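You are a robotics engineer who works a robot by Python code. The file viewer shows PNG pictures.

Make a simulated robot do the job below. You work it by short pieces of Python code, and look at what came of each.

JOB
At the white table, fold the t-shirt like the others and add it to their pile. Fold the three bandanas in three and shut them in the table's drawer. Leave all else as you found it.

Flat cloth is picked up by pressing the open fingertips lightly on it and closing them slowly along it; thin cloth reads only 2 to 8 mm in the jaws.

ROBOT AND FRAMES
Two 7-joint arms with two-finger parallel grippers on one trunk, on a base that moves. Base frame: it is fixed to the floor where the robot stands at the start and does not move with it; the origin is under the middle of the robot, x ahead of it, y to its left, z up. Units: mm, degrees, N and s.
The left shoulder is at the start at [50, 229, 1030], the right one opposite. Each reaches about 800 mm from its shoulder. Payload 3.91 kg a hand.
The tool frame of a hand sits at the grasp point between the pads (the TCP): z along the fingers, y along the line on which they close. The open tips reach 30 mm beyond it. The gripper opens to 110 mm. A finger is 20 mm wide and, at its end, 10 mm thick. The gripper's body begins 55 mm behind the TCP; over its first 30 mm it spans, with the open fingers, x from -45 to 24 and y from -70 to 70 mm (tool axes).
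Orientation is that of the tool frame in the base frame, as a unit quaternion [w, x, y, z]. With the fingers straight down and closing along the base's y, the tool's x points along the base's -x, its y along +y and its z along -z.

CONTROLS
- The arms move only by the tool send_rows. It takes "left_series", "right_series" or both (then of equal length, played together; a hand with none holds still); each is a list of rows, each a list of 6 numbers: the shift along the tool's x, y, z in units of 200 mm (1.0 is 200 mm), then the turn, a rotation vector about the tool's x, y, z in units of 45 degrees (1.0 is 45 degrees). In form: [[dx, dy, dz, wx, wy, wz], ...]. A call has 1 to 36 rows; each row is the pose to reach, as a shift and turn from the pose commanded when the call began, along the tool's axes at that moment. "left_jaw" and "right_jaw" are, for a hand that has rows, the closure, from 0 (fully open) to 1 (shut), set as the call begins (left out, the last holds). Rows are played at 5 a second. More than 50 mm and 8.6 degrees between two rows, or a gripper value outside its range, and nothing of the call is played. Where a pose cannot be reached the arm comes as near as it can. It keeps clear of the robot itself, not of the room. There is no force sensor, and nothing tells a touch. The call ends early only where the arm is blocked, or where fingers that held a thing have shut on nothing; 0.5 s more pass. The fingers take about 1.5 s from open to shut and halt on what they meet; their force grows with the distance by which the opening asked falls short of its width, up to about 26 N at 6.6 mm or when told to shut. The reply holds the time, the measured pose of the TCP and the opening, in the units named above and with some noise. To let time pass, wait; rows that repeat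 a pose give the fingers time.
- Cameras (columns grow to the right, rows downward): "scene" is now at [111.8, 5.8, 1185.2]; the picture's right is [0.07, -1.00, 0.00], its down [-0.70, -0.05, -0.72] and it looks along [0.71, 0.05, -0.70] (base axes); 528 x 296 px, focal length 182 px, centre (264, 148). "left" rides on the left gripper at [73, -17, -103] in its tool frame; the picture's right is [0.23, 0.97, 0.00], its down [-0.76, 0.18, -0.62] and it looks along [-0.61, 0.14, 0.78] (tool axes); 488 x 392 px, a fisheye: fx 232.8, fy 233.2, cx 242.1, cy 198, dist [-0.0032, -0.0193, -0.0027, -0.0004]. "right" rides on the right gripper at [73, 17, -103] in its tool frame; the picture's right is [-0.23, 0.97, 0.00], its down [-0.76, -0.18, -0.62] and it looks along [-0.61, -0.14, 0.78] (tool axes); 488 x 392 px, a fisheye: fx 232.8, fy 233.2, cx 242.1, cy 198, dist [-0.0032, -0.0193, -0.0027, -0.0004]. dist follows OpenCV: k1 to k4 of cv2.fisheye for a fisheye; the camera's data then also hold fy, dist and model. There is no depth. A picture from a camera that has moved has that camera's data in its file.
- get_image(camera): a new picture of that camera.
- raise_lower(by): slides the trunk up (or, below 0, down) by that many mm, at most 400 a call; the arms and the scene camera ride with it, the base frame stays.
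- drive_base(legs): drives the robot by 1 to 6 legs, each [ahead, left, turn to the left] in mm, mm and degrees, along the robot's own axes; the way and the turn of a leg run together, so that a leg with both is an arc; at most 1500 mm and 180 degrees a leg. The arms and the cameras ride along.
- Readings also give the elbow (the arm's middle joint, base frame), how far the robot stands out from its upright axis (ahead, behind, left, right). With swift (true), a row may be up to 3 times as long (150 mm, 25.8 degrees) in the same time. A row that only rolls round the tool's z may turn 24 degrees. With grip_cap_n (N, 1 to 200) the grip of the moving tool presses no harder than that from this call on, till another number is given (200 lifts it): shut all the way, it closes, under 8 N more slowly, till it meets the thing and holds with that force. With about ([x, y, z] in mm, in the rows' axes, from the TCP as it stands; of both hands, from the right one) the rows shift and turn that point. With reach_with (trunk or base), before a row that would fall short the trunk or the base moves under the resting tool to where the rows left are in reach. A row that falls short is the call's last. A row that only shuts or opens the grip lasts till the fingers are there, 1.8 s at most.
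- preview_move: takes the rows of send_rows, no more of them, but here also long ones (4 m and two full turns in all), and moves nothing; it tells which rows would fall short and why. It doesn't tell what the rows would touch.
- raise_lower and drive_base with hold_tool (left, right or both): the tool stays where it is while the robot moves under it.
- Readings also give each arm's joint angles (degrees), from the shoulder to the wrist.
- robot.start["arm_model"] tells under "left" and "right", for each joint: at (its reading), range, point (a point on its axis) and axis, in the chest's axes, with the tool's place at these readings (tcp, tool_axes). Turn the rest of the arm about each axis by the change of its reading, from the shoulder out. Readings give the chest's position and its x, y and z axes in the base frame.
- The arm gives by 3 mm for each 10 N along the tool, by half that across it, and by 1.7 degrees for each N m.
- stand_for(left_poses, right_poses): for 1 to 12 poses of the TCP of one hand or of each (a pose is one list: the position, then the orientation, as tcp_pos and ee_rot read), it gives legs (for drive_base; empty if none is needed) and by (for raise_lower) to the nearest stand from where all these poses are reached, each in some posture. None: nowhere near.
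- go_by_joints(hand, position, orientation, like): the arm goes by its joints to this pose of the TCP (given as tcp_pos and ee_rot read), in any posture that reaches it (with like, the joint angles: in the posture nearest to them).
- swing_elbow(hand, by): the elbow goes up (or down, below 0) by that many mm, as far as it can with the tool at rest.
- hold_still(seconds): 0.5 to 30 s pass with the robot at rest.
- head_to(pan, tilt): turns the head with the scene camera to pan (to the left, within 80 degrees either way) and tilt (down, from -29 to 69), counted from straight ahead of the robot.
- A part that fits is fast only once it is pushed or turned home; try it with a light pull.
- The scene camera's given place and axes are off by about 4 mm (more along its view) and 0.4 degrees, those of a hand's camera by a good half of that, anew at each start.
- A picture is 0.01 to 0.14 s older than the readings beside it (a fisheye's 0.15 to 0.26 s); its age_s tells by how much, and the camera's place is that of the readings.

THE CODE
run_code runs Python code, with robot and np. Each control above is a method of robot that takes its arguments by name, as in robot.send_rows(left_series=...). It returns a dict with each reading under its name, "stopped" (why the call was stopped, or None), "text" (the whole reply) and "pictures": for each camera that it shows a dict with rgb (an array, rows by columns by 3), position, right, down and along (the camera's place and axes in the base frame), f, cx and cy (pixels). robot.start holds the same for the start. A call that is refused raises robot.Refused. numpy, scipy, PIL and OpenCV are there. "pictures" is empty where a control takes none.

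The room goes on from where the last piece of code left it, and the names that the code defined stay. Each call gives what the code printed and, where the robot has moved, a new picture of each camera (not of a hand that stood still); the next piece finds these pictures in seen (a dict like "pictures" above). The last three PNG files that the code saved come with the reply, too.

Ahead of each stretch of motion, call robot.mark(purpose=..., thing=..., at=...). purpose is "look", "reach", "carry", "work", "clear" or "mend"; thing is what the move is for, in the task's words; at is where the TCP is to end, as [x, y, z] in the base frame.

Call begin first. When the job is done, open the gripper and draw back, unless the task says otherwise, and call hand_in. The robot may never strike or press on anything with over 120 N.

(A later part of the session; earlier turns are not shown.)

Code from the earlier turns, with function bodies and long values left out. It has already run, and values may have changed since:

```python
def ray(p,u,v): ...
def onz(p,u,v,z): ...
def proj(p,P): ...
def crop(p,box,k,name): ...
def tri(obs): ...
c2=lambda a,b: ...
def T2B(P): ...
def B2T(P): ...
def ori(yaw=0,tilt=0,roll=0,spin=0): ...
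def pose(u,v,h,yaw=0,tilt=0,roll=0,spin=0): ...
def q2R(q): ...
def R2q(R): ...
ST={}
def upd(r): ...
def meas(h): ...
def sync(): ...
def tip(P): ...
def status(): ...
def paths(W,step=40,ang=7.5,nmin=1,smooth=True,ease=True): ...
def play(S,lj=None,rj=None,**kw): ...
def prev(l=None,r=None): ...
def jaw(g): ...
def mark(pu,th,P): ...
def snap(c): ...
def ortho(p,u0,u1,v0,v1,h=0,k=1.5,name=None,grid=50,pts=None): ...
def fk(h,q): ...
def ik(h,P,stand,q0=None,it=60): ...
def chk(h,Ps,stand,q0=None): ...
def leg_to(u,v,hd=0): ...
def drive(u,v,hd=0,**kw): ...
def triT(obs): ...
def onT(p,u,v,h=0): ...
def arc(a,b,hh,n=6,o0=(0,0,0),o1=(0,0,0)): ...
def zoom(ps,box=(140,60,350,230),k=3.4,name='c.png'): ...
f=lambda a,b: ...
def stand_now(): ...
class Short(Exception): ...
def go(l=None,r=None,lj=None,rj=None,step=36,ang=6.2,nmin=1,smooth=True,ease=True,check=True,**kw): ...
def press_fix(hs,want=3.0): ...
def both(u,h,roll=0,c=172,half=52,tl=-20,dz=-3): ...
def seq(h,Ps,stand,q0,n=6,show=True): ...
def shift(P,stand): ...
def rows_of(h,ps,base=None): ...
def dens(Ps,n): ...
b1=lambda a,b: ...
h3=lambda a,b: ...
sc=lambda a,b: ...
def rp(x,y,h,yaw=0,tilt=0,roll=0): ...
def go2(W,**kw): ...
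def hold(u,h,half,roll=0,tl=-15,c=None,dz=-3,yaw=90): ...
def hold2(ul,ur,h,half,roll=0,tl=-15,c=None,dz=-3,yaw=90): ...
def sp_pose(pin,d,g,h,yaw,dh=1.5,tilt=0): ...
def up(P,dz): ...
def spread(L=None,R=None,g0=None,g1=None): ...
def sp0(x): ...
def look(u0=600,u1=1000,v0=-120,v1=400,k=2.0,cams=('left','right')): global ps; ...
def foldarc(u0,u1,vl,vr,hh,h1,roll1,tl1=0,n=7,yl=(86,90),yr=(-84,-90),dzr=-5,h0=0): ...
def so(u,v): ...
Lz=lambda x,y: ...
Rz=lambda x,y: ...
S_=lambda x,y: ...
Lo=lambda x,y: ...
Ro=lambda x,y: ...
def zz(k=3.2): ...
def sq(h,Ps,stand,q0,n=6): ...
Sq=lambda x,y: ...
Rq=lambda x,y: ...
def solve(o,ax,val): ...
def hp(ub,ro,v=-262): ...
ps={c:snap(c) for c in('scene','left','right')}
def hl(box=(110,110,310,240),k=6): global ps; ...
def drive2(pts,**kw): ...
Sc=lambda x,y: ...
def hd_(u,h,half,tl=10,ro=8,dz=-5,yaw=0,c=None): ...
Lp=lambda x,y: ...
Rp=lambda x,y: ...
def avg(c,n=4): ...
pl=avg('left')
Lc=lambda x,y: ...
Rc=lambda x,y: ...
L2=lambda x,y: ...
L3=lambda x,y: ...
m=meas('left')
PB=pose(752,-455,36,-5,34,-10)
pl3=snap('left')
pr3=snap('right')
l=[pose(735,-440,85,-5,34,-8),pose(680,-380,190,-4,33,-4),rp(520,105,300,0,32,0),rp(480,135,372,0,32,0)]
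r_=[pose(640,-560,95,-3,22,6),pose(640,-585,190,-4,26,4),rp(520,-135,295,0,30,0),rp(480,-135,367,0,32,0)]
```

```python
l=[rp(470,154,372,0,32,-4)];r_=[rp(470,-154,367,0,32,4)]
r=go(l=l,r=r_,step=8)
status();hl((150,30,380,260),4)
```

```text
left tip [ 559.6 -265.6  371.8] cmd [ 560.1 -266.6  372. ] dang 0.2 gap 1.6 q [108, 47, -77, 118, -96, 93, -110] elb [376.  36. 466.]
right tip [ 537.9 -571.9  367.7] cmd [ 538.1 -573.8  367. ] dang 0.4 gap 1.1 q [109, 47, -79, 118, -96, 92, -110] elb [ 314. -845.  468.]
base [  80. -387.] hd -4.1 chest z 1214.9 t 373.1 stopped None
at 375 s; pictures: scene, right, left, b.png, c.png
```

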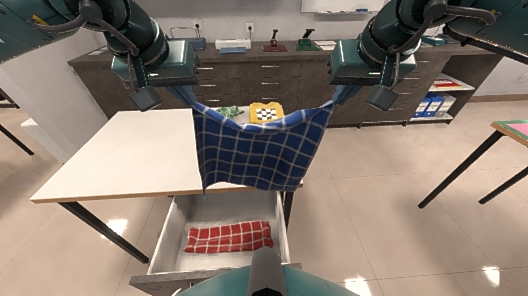

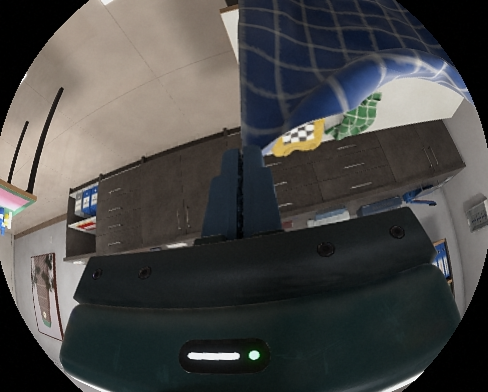

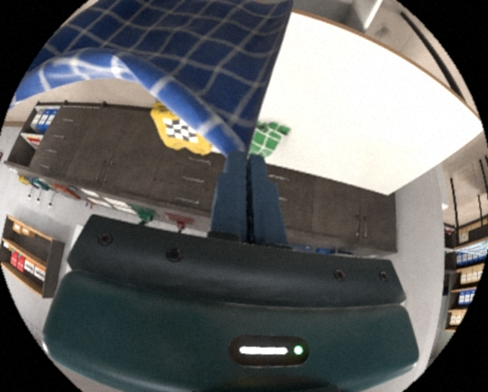

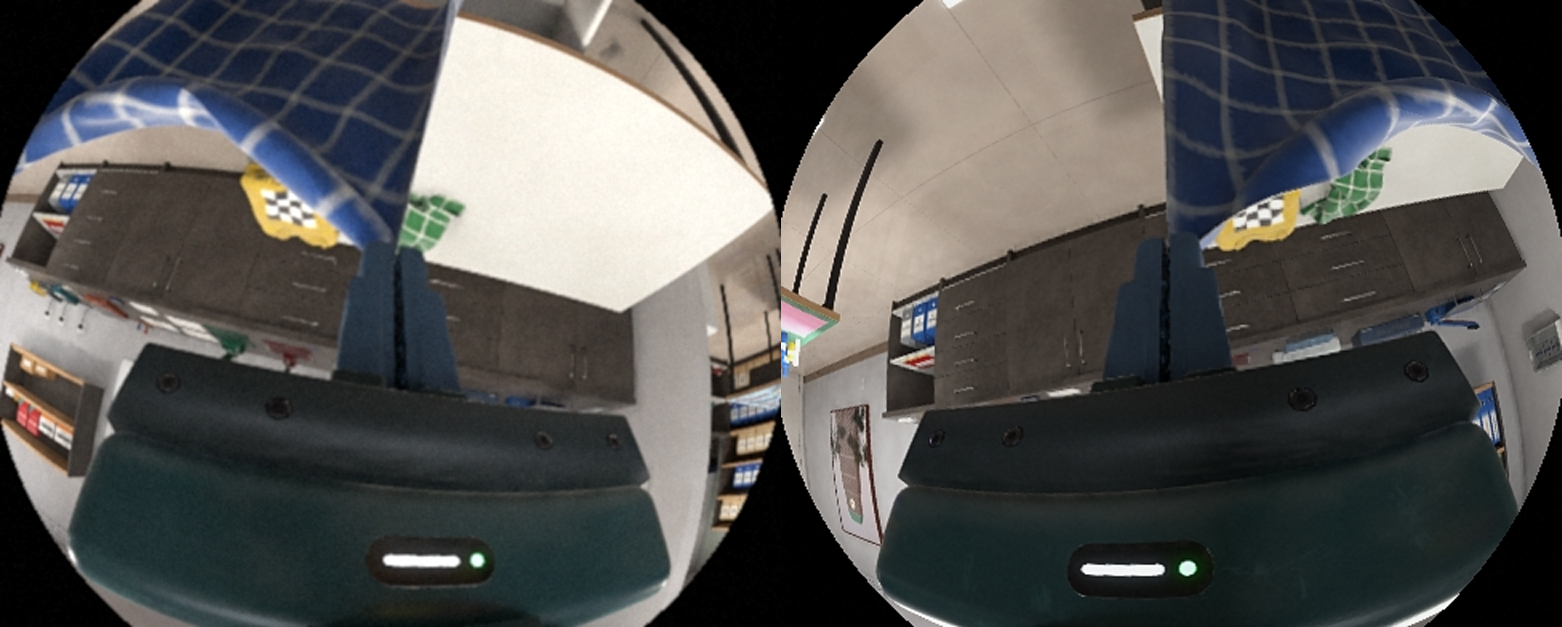

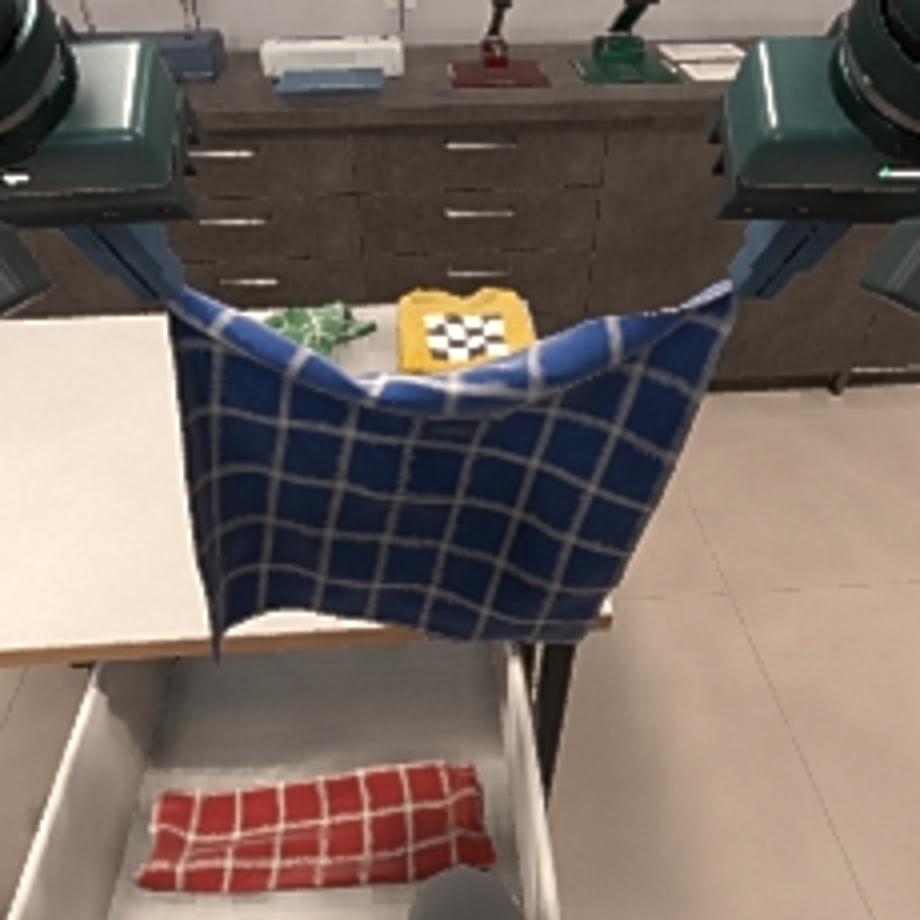

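```python
l=[rp(465,164,372,0,32,-8)];r_=[rp(465,-164,367,0,32,8)]
r=go(l=l,r=r_,step=6)
mark('carry','blue bandana',pose(580,150,370))
r=drive2([(100,160,0)])
status();hl((130,30,400,260),4)
```

```text
left tip [565.9 319.9 371.7] cmd [565.9 319.9 371.7] dang 0.0 gap 1.6 q [107, 52, -75, 120, -94, 89, -114] elb [351. 615. 455.]
right tip [564.8  -8.2 368. ] cmd [564.8  -8.2 368. ] dang 0.0 gap 1.1 q [107, 51, -77, 120, -94, 89, -113] elb [ 349. -304.  457.]
base [103. 156.] hd -0.3 chest z 1214.8 t 381.0 stopped None
at 382 s; pictures: scene, right, left, b.png, c.png
```

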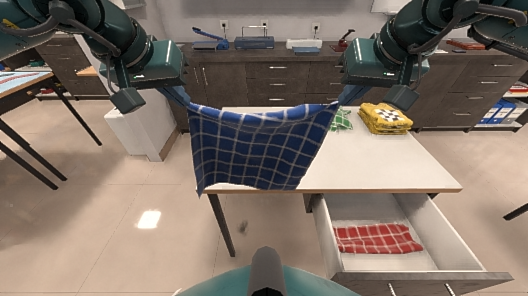

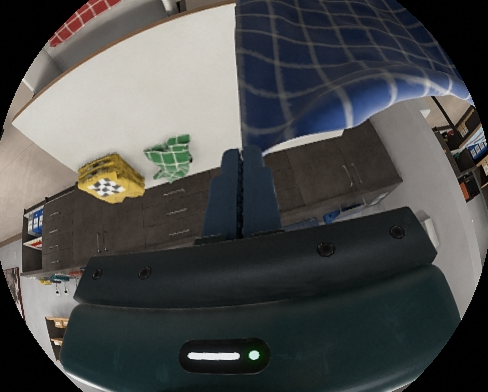

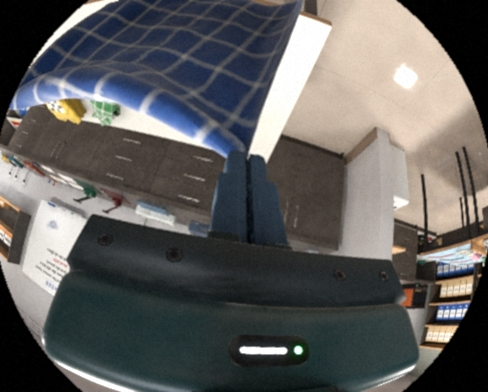

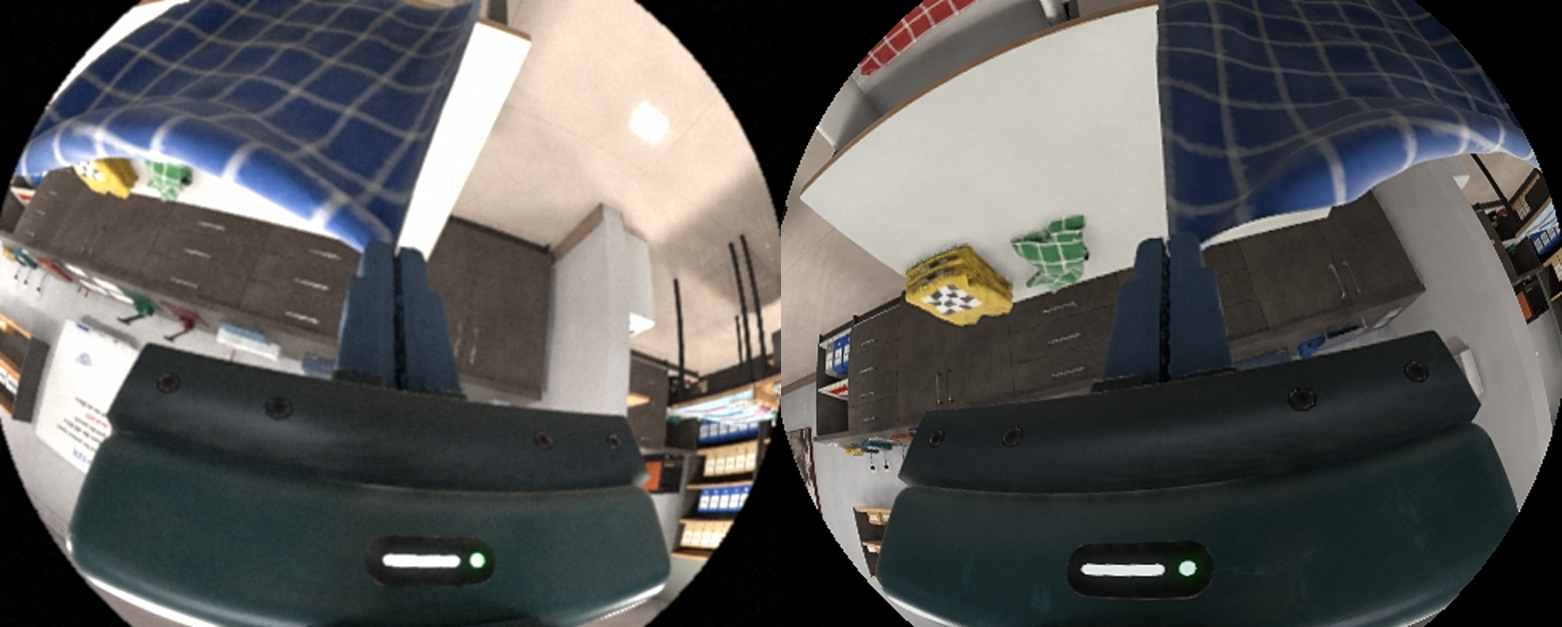

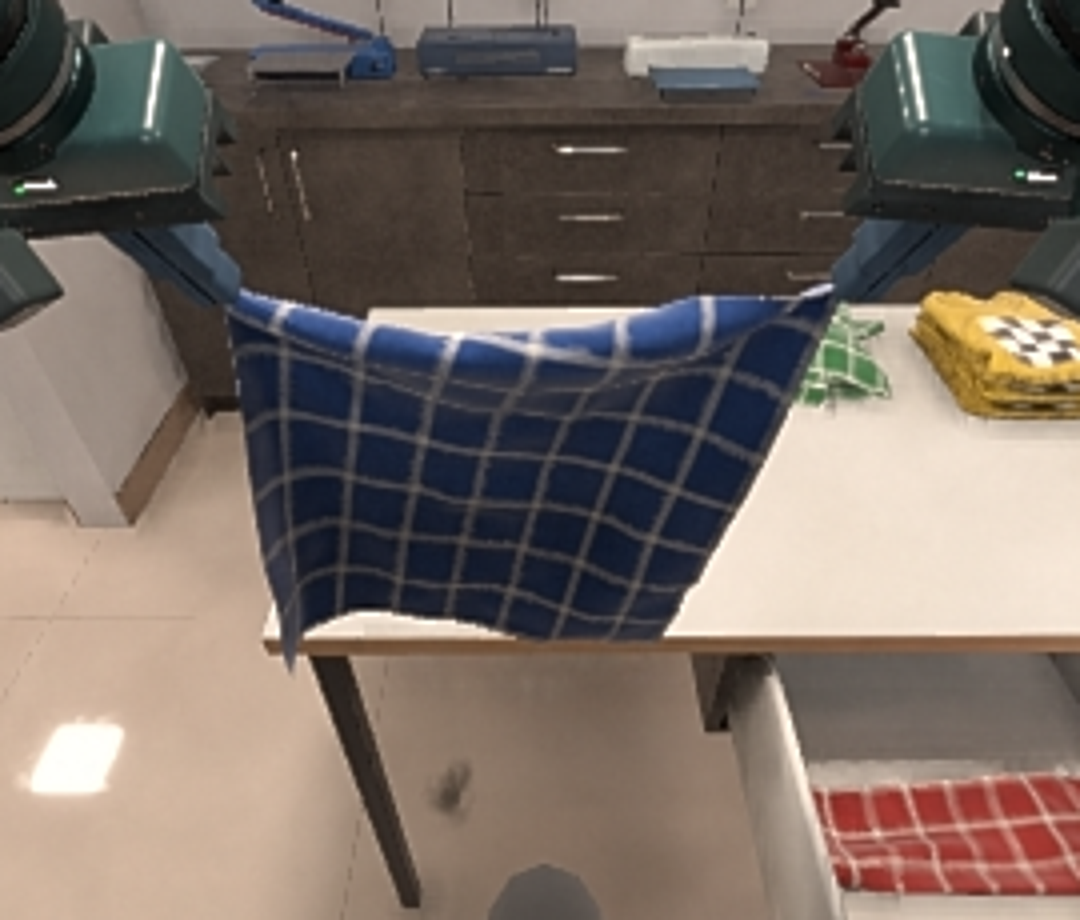

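```python
Sc=lambda x,y:(ps['scene'],130+(x+.5)/4-.5,30+(y+.5)/4-.5)
print(onT(*Sc(264,639),0),onT(*Sc(700,636),0),onT(*Sc(1070,637),0),onT(*Sc(371,309),0),'drawer wall',onT(*Sc(762,658),-58),onT(*Sc(832,900),-58))
CB=155
def hz(u,h,half=169,tl=32,ro=-8,dz=-5,yaw=0,du=0): return pose(u+du,CB+half,h,yaw,tl,ro),pose(u-du,CB-half,h+dz,-yaw,tl,-ro)
for st,W in[(stand_now(),[hz(560,300),hz(560,180),hz(590,100),hz(650,60)]),((301,156,0,1215),[hz(848,60),hz(915,70),hz(880,100),hz(820,70),hz(770,12)])]:
    for i,hn in enumerate(('left','right')):
        o=sq(hn,[w[i] for w in W],st,ST[hn+'_joint angles']);print(hn,[round(x[0]) for x in o],[x[1].round().astype(int).tolist() for x in o[1::2]])
```

```text
[604.6 399.    0. ] [605.7   6.1   0. ] [ 602.9 -327.6    0. ] [1196.   399.9    0. ] drawer wall [620.9 -65.5 -58. ] [407.8 -68.5 -58. ]
left [0, 0, 0, 0] [[85, 58, -90, 130, -124, 72, -104], [74, 47, -96, 104, -134, 54, -110]]
right [0, 0, 0, 0] [[85, 57, -92, 130, -124, 71, -104], [74, 46, -97, 103, -134, 53, -110]]
left [0, 0, 0, 0, 0] [[76, 39, -94, 87, -124, 51, -122], [74, 49, -96, 111, -136, 58, -107]]
right [0, 0, 0, 0, 0] [[76, 39, -96, 87, -124, 50, -121], [74, 49, -97, 110, -136, 56, -106]]
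at 382 s; pictures: none, as the robot has not moved
```

```python
W=[hz(548,320,168),hz(548,200,169),hz(580,105,169),hz(650,62,169)]
mark('work','blue bandana: lay it flat',W[-1][0])
r=go2(W,step=[28,34,30,24])
status();hl((130,90,400,260),4)
```

```text
left tip [650.8 323.1  62.4] cmd [650. 324.  62.] dang 0.2 gap 1.6 q [74, 46, -96, 104, -134, 55, -110] elb [373. 595. 325.]
right tip [650.  -14.8  56.8] cmd [650. -14.  57.] dang 0.3 gap 1.1 q [74, 46, -96, 103, -133, 54, -111] elb [ 371. -284.  324.]
base [103. 156.] hd -0.3 chest z 1214.0 t 385.2 stopped None
at 387 s; pictures: scene, right, left, b.png, c.png
```

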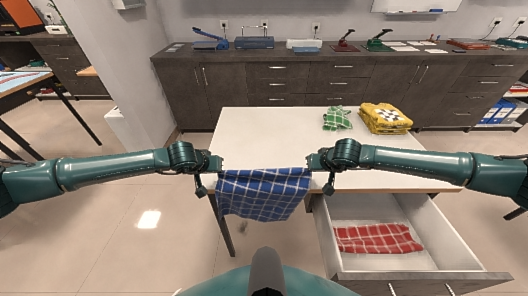

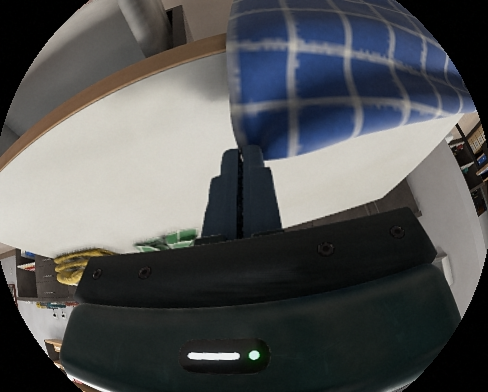

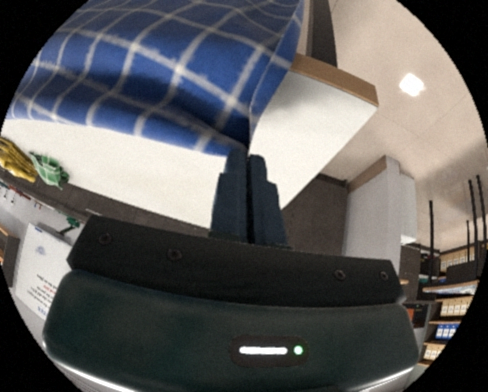

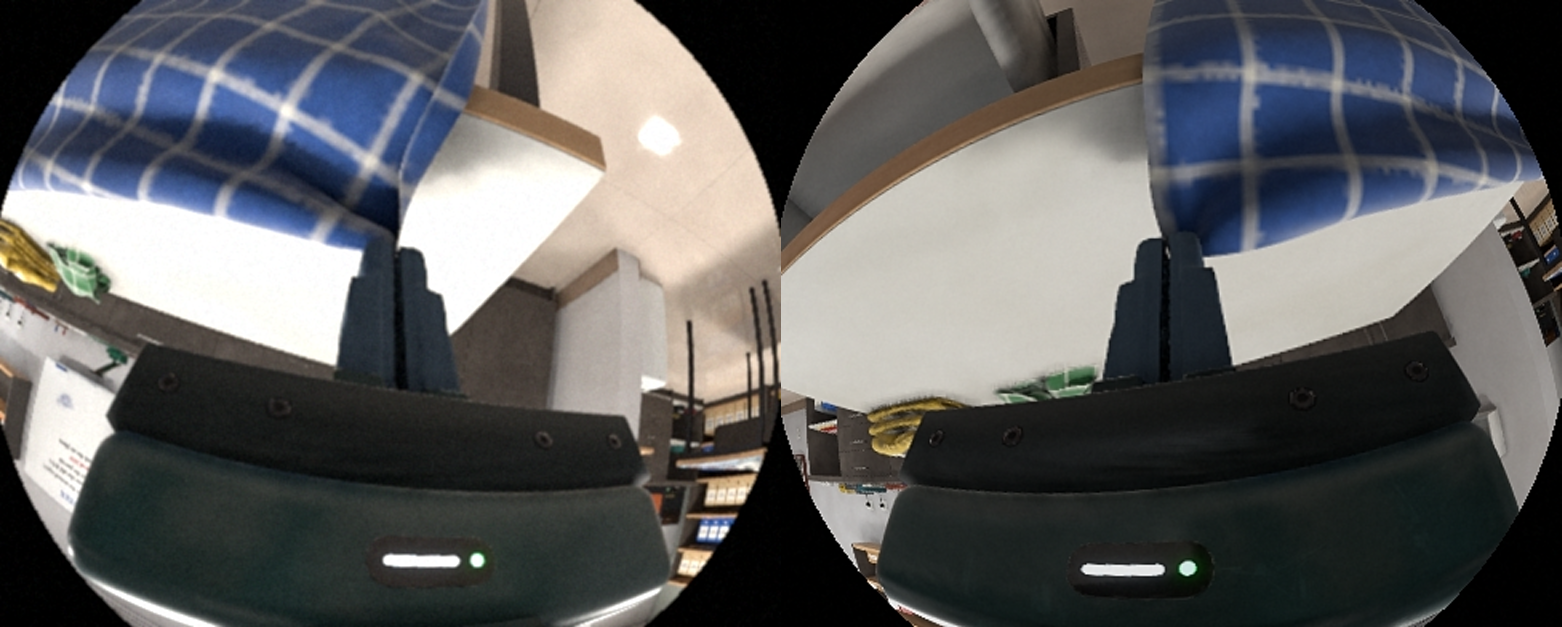

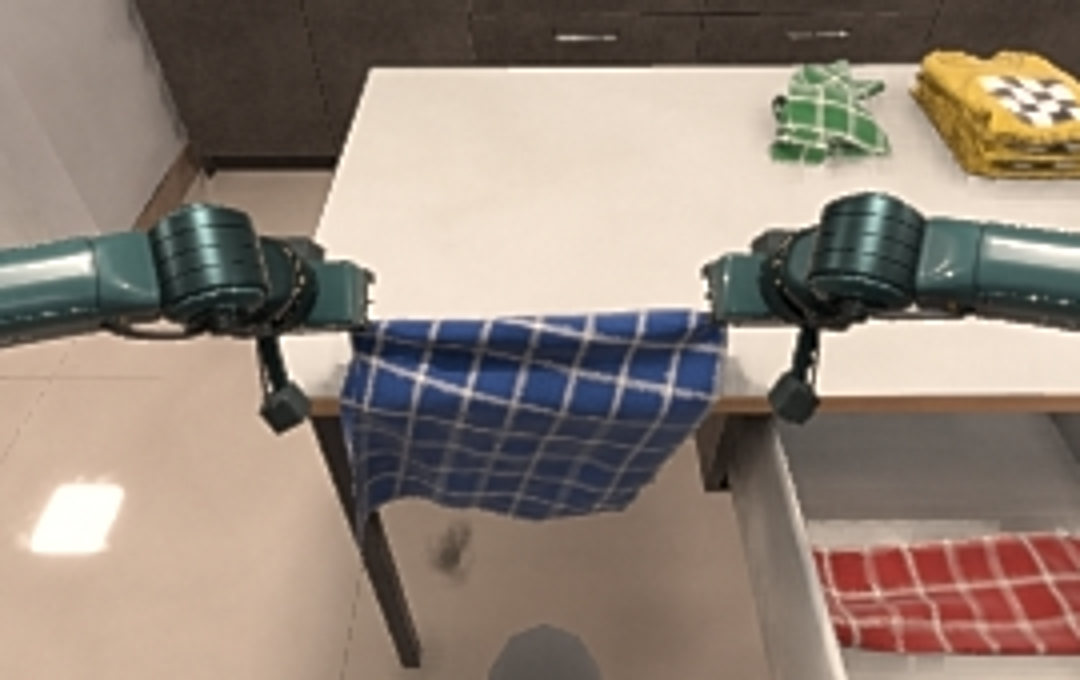

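```python
mark('work','blue bandana: lay it flat',pose(850,155,60))
r=drive(300,157,0)
status();look(580,1000,-80,400)
```

```text
left tip [848.7 327.6  62.7] cmd [848.7 327.6  62.7] dang 0.0 gap 1.6 q [74, 46, -96, 104, -134, 55, -110] elb [570. 598. 325.]
right tip [849.9 -10.   56.7] cmd [849.9 -10.   56.7] dang 0.0 gap 1.1 q [74, 46, -97, 103, -134, 54, -110] elb [ 574. -280.  326.]
base [304. 156.] hd -0.1 chest z 1214.0 t 388.9 stopped None
at 390 s; pictures: scene, right, left, a.png, b.png
```

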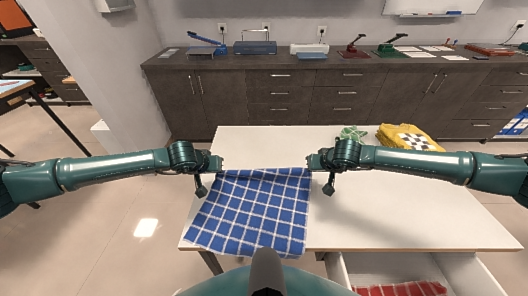

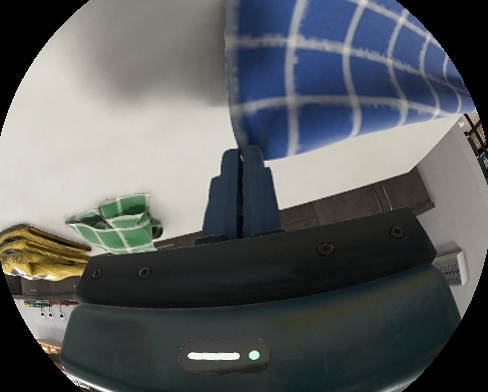

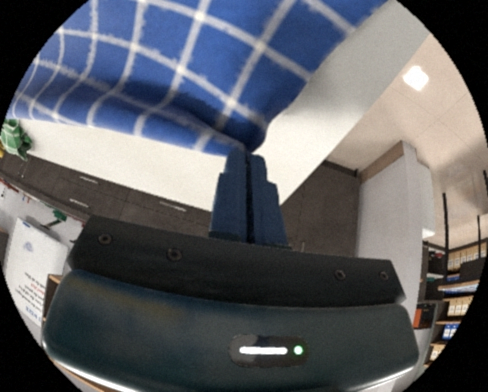

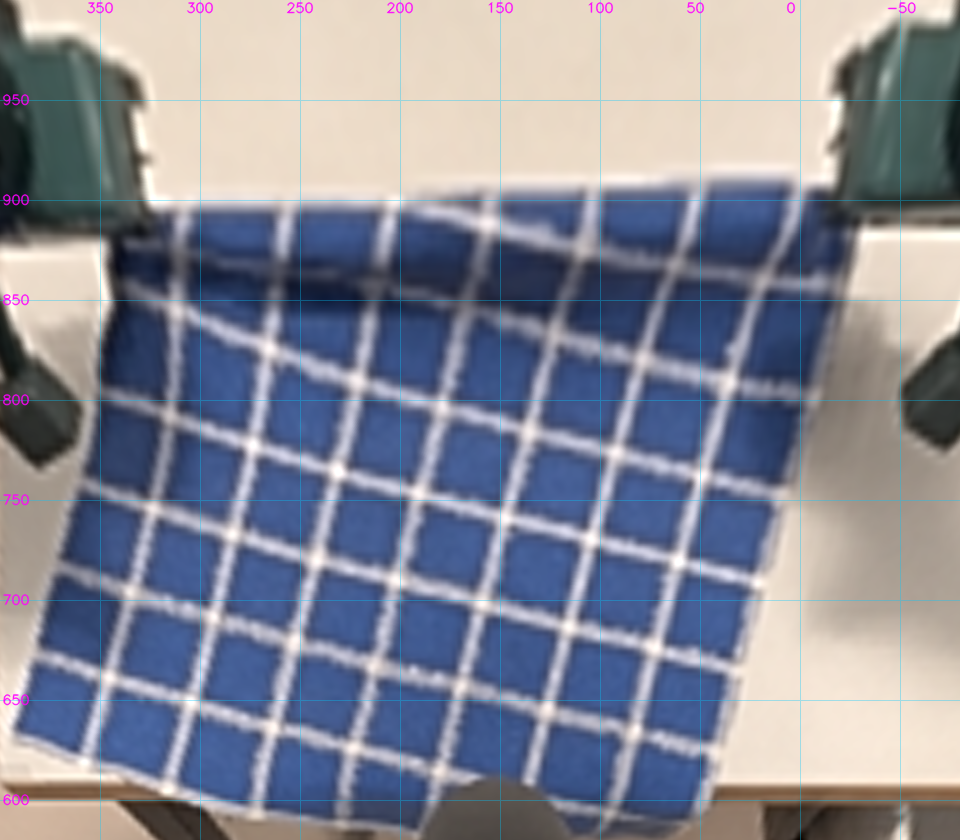

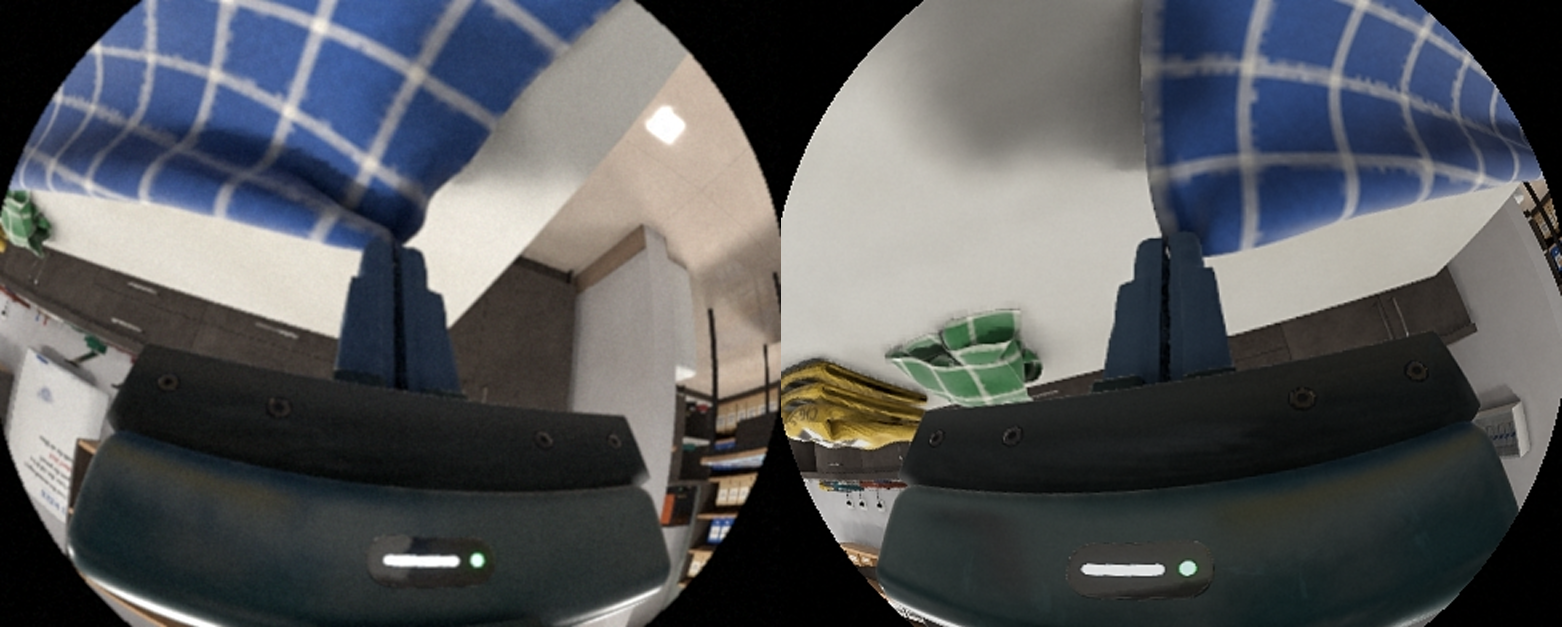

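```python
l=[pose(862,318,58,0,32,-8),pose(888,308,55,0,32,-8)]
r_=[pose(915,-16,52,0,34,8),pose(975,-21,46,0,36,8)]
mark('work','blue bandana: lay it flat',r_[-1])
r=go(l=l,r=r_,step=20)
status();look(580,1060,-80,400)
```

```text
left tip [888.3 307.9  55.2] cmd [888. 308.  55.] dang 0.3 gap 1.6 q [74, 39, -95, 93, -130, 52, -114] elb [594. 568. 319.]
right tip [975.8 -21.1  46.1] cmd [975. -21.  46.] dang 0.3 gap 1.1 q [74, 32, -96, 70, -122, 41, -129] elb [ 616. -219.  315.]
base [305. 156.] hd -0.1 chest z 1214.0 t 391.7 stopped None
at 392 s; pictures: scene, right, left, a.png, b.png
```

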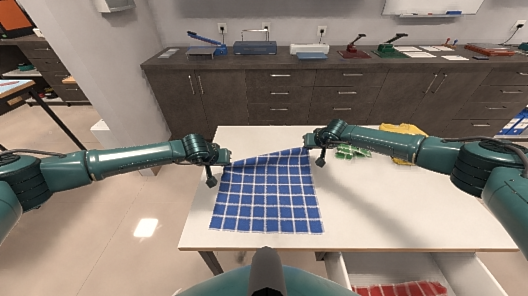

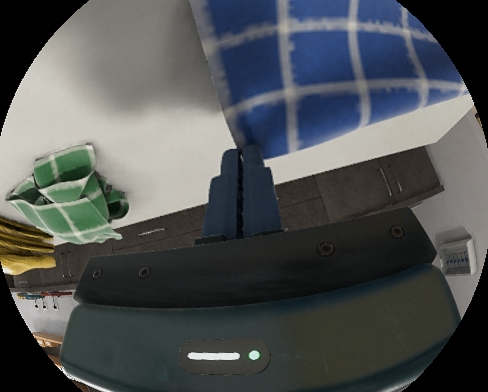

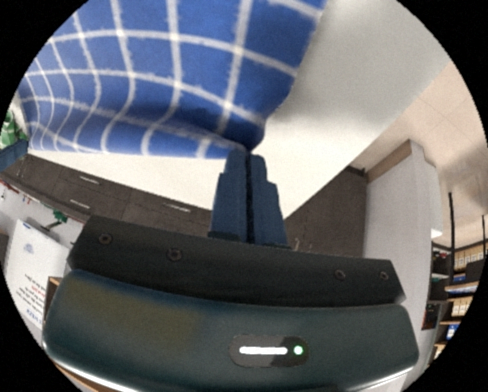

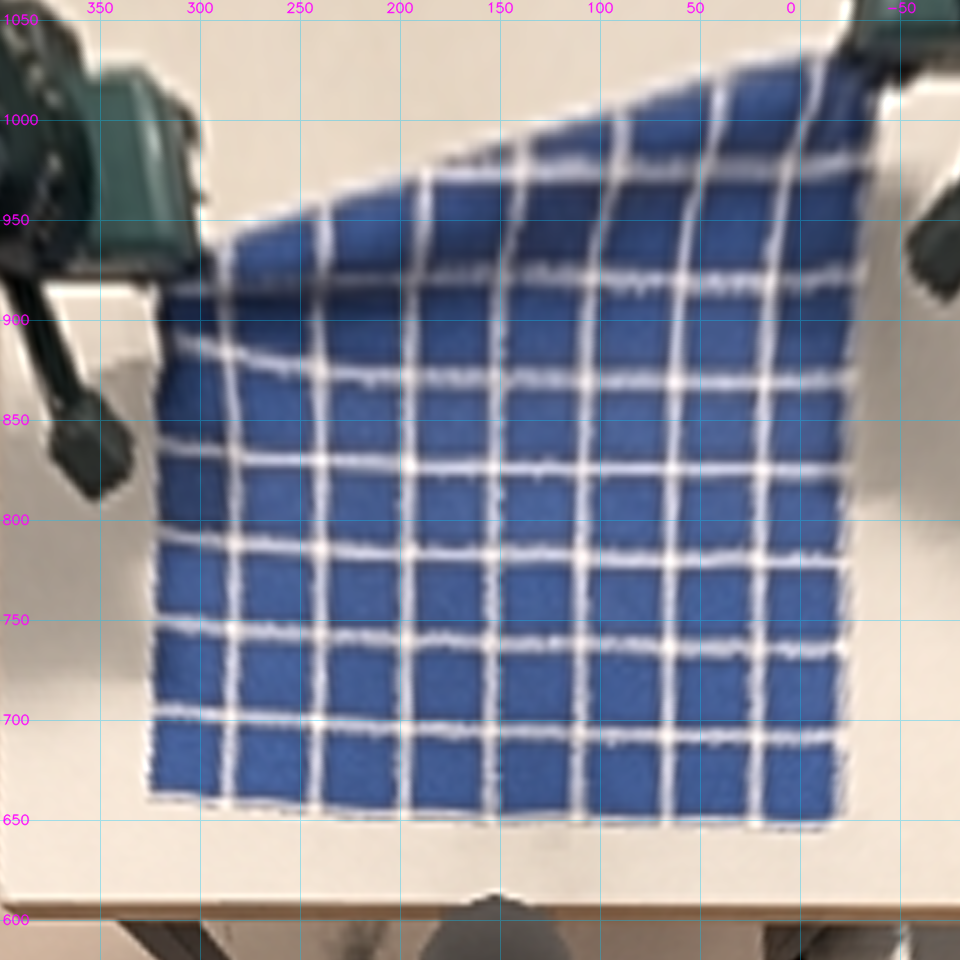

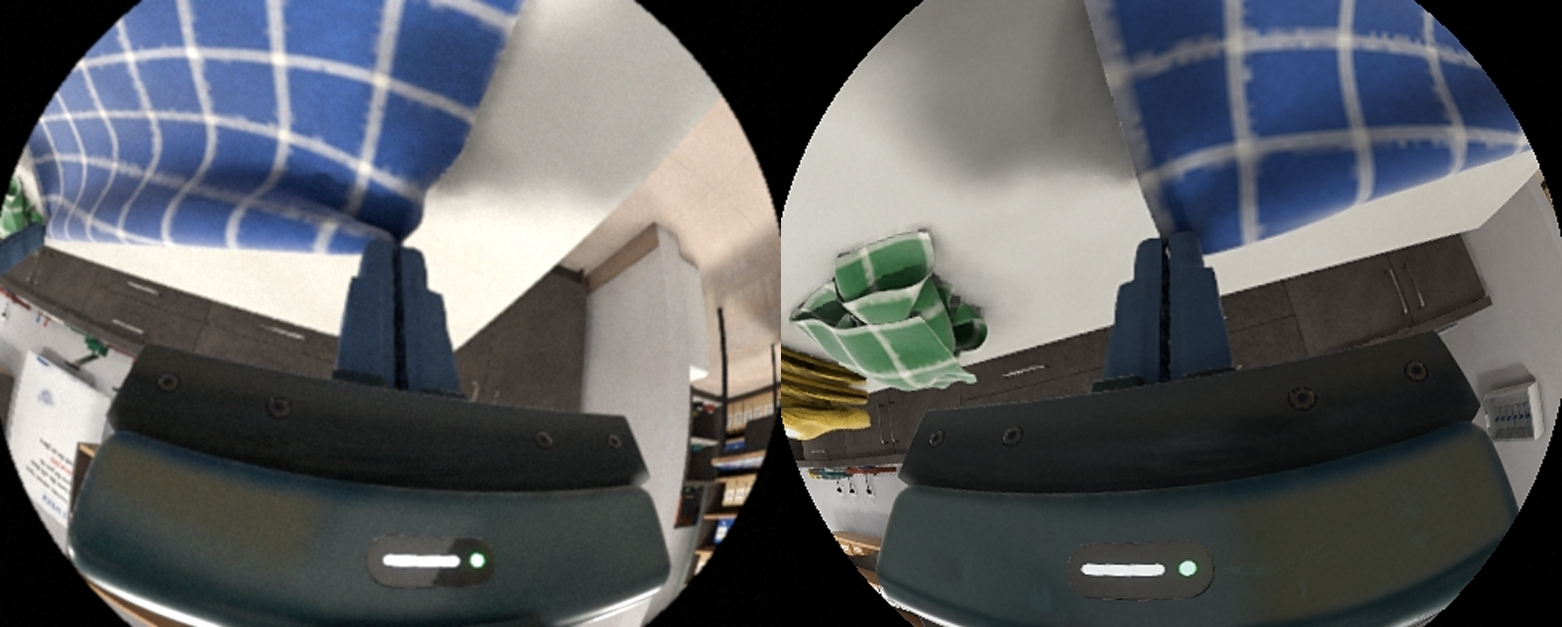

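```python
l=[pose(872,310,82,0,30,-8),pose(846,313,72,0,28,-8),pose(822,316,40,0,24,-6),pose(808,317,14,0,22,-4)]
r_=[pose(950,-19,68,0,35,8),pose(925,-16,82,0,34,8),pose(902,-12,88,0,33,8),pose(888,-9,88,0,32,8)]
mark('mend','blue bandana: far left corner',l[-1])
r=go(l=l,r=r_,step=16)
status();look(580,1060,-80,400)
```

```text
left tip [808.5 316.8  14.6] cmd [808. 317.  14.] dang 0.3 gap 1.6 q [71, 42, -98, 102, -129, 61, -109] elb [582. 579. 310.]
right tip [887.8  -9.1  88.3] cmd [888.  -9.  88.] dang 0.2 gap 1.1 q [78, 43, -95, 96, -126, 54, -117] elb [ 588. -268.  340.]
base [305. 156.] hd -0.1 chest z 1214.1 t 394.3 stopped None
at 394 s; pictures: scene, right, left, a.png, b.png
```

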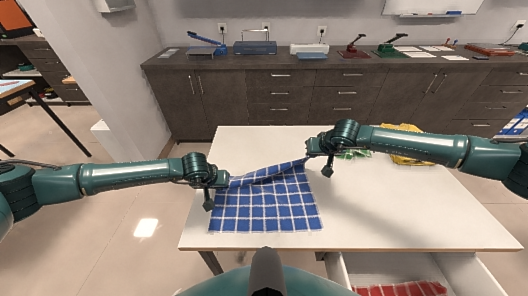

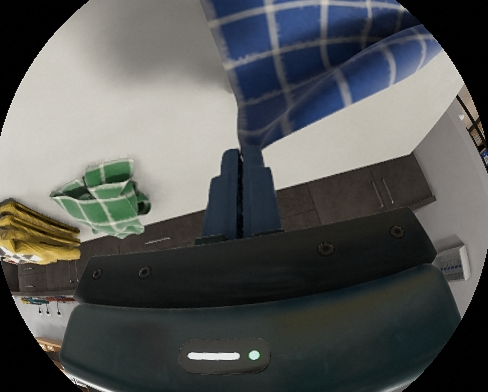

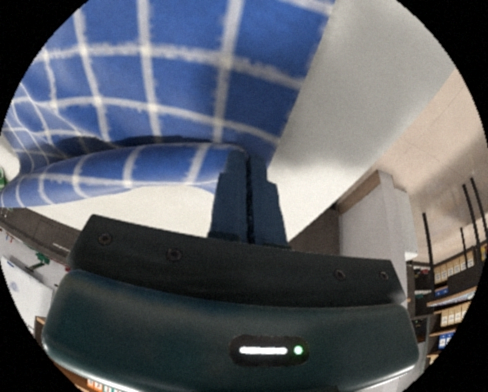

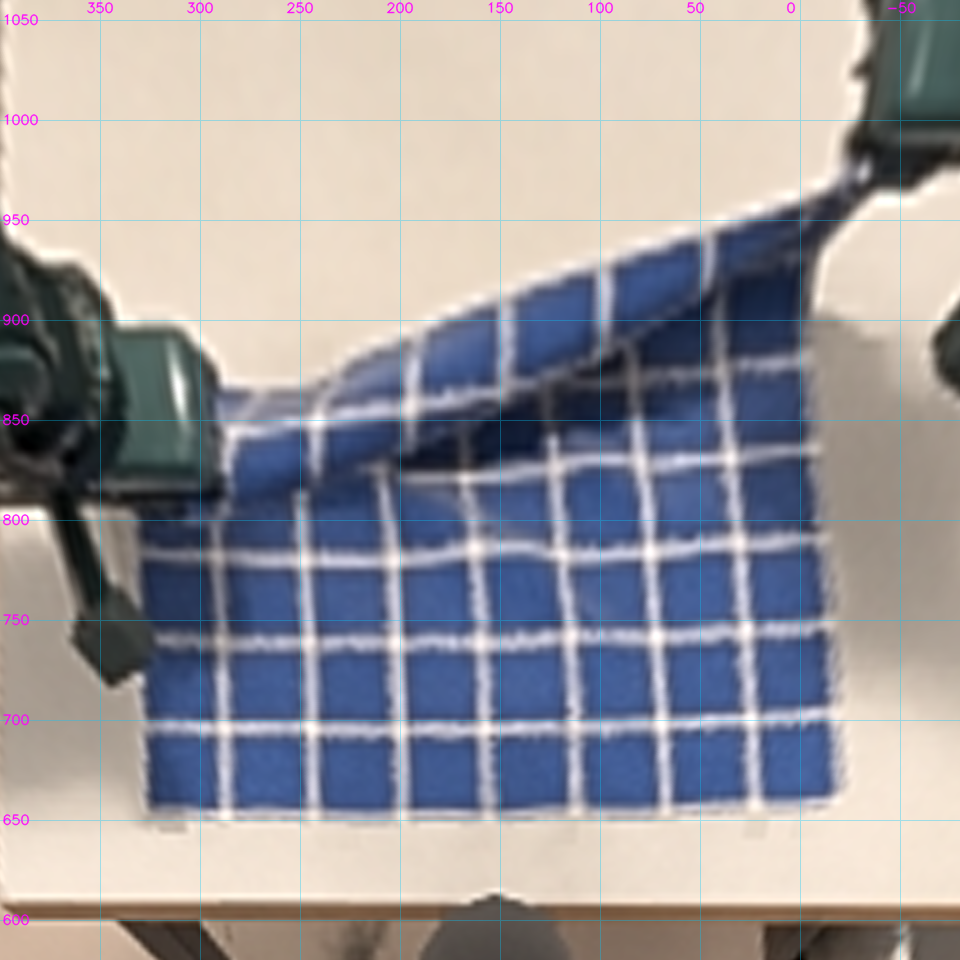

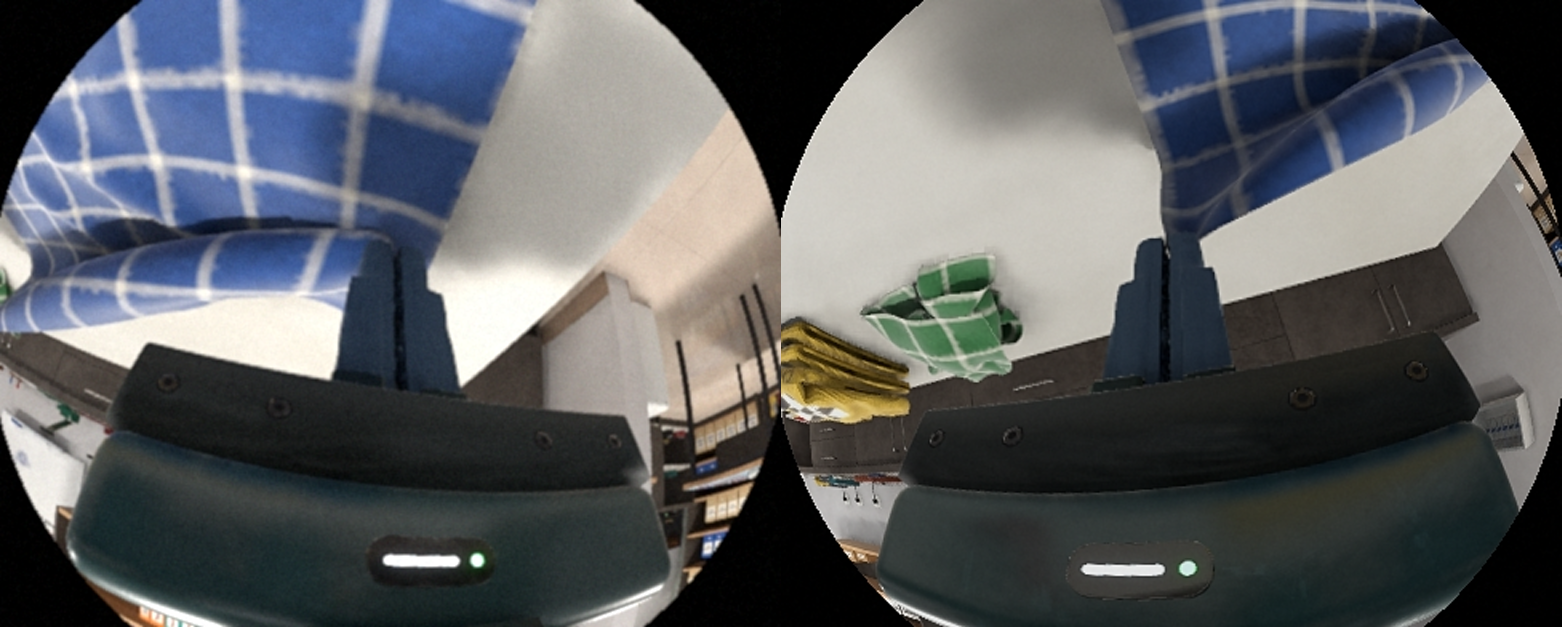

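```python
r=play({'left':[pose(807,317,16,0,22,-4)]},jaw(16),None,grip_cap_n=200)
l=[pose(803,319,34,-4,22,-4),pose(825,332,58,-25,16,-2),pose(856,336,56,-50,10,0)]
mark('mend','blue bandana: far left corner',l[-1])
r=go(l=l,lj=jaw(40),step=[14,22,22])
status();look(580,1060,-80,400)
pl=avg('left');crop(pl,(120,20,400,230),5,'c.png')
```

```text
Traceback (most recent call last):
  File "code172", line 4, in <module>
    r=go(l=l,lj=jaw(40),step=[14,22,22])
  File "code37", line 15, in go
    raise Short(t['text'])
Short: left hand would fall short: row 8, 9 (row 8: joint 7 at its end (1 is at the shoulder); short by 7.0 mm and 5.0 degrees; another posture of the arm reaches the last pose; with reach_with the robot looks for a place from which the rows are in reach)
at 396 s; pictures: scene, left
```

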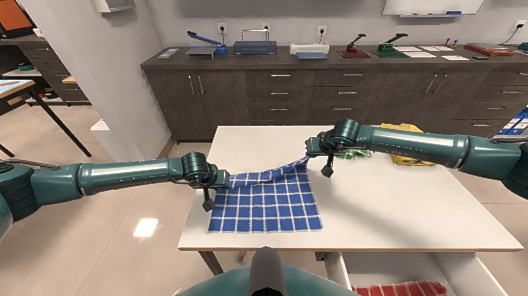

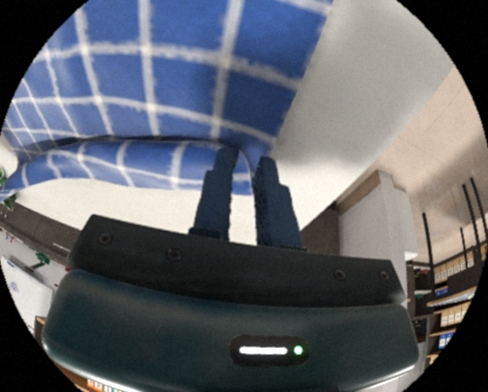

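```python
l=[pose(803,319,34,4,22,-4),pose(830,325,58,35,14,-2),pose(880,328,56,80,0,0)]
r=go(l=l,lj=jaw(40),step=[14,24,24],ang=7.5)
status();look(580,1060,-80,400)
pl=avg('left');ortho(pl,780,940,200,370,6,6,'c.png',grid=20)
```

```text
left tip [880.  327.3  56.3] cmd [880. 328.  56.] dang 0.2 gap 39.6 q [73, 24, -81, 62, -104, 84, -62] elb [632. 494. 309.]
right tip [888.2  -9.1  88.1] cmd [888.  -9.  88.] dang 0.2 gap 1.1 q [78, 43, -95, 96, -126, 54, -117] elb [ 588. -268.  340.]
base [305. 156.] hd -0.1 chest z 1214.0 t 399.3 stopped None
at 399 s; pictures: scene, left, a.png, b.png, c.png
```

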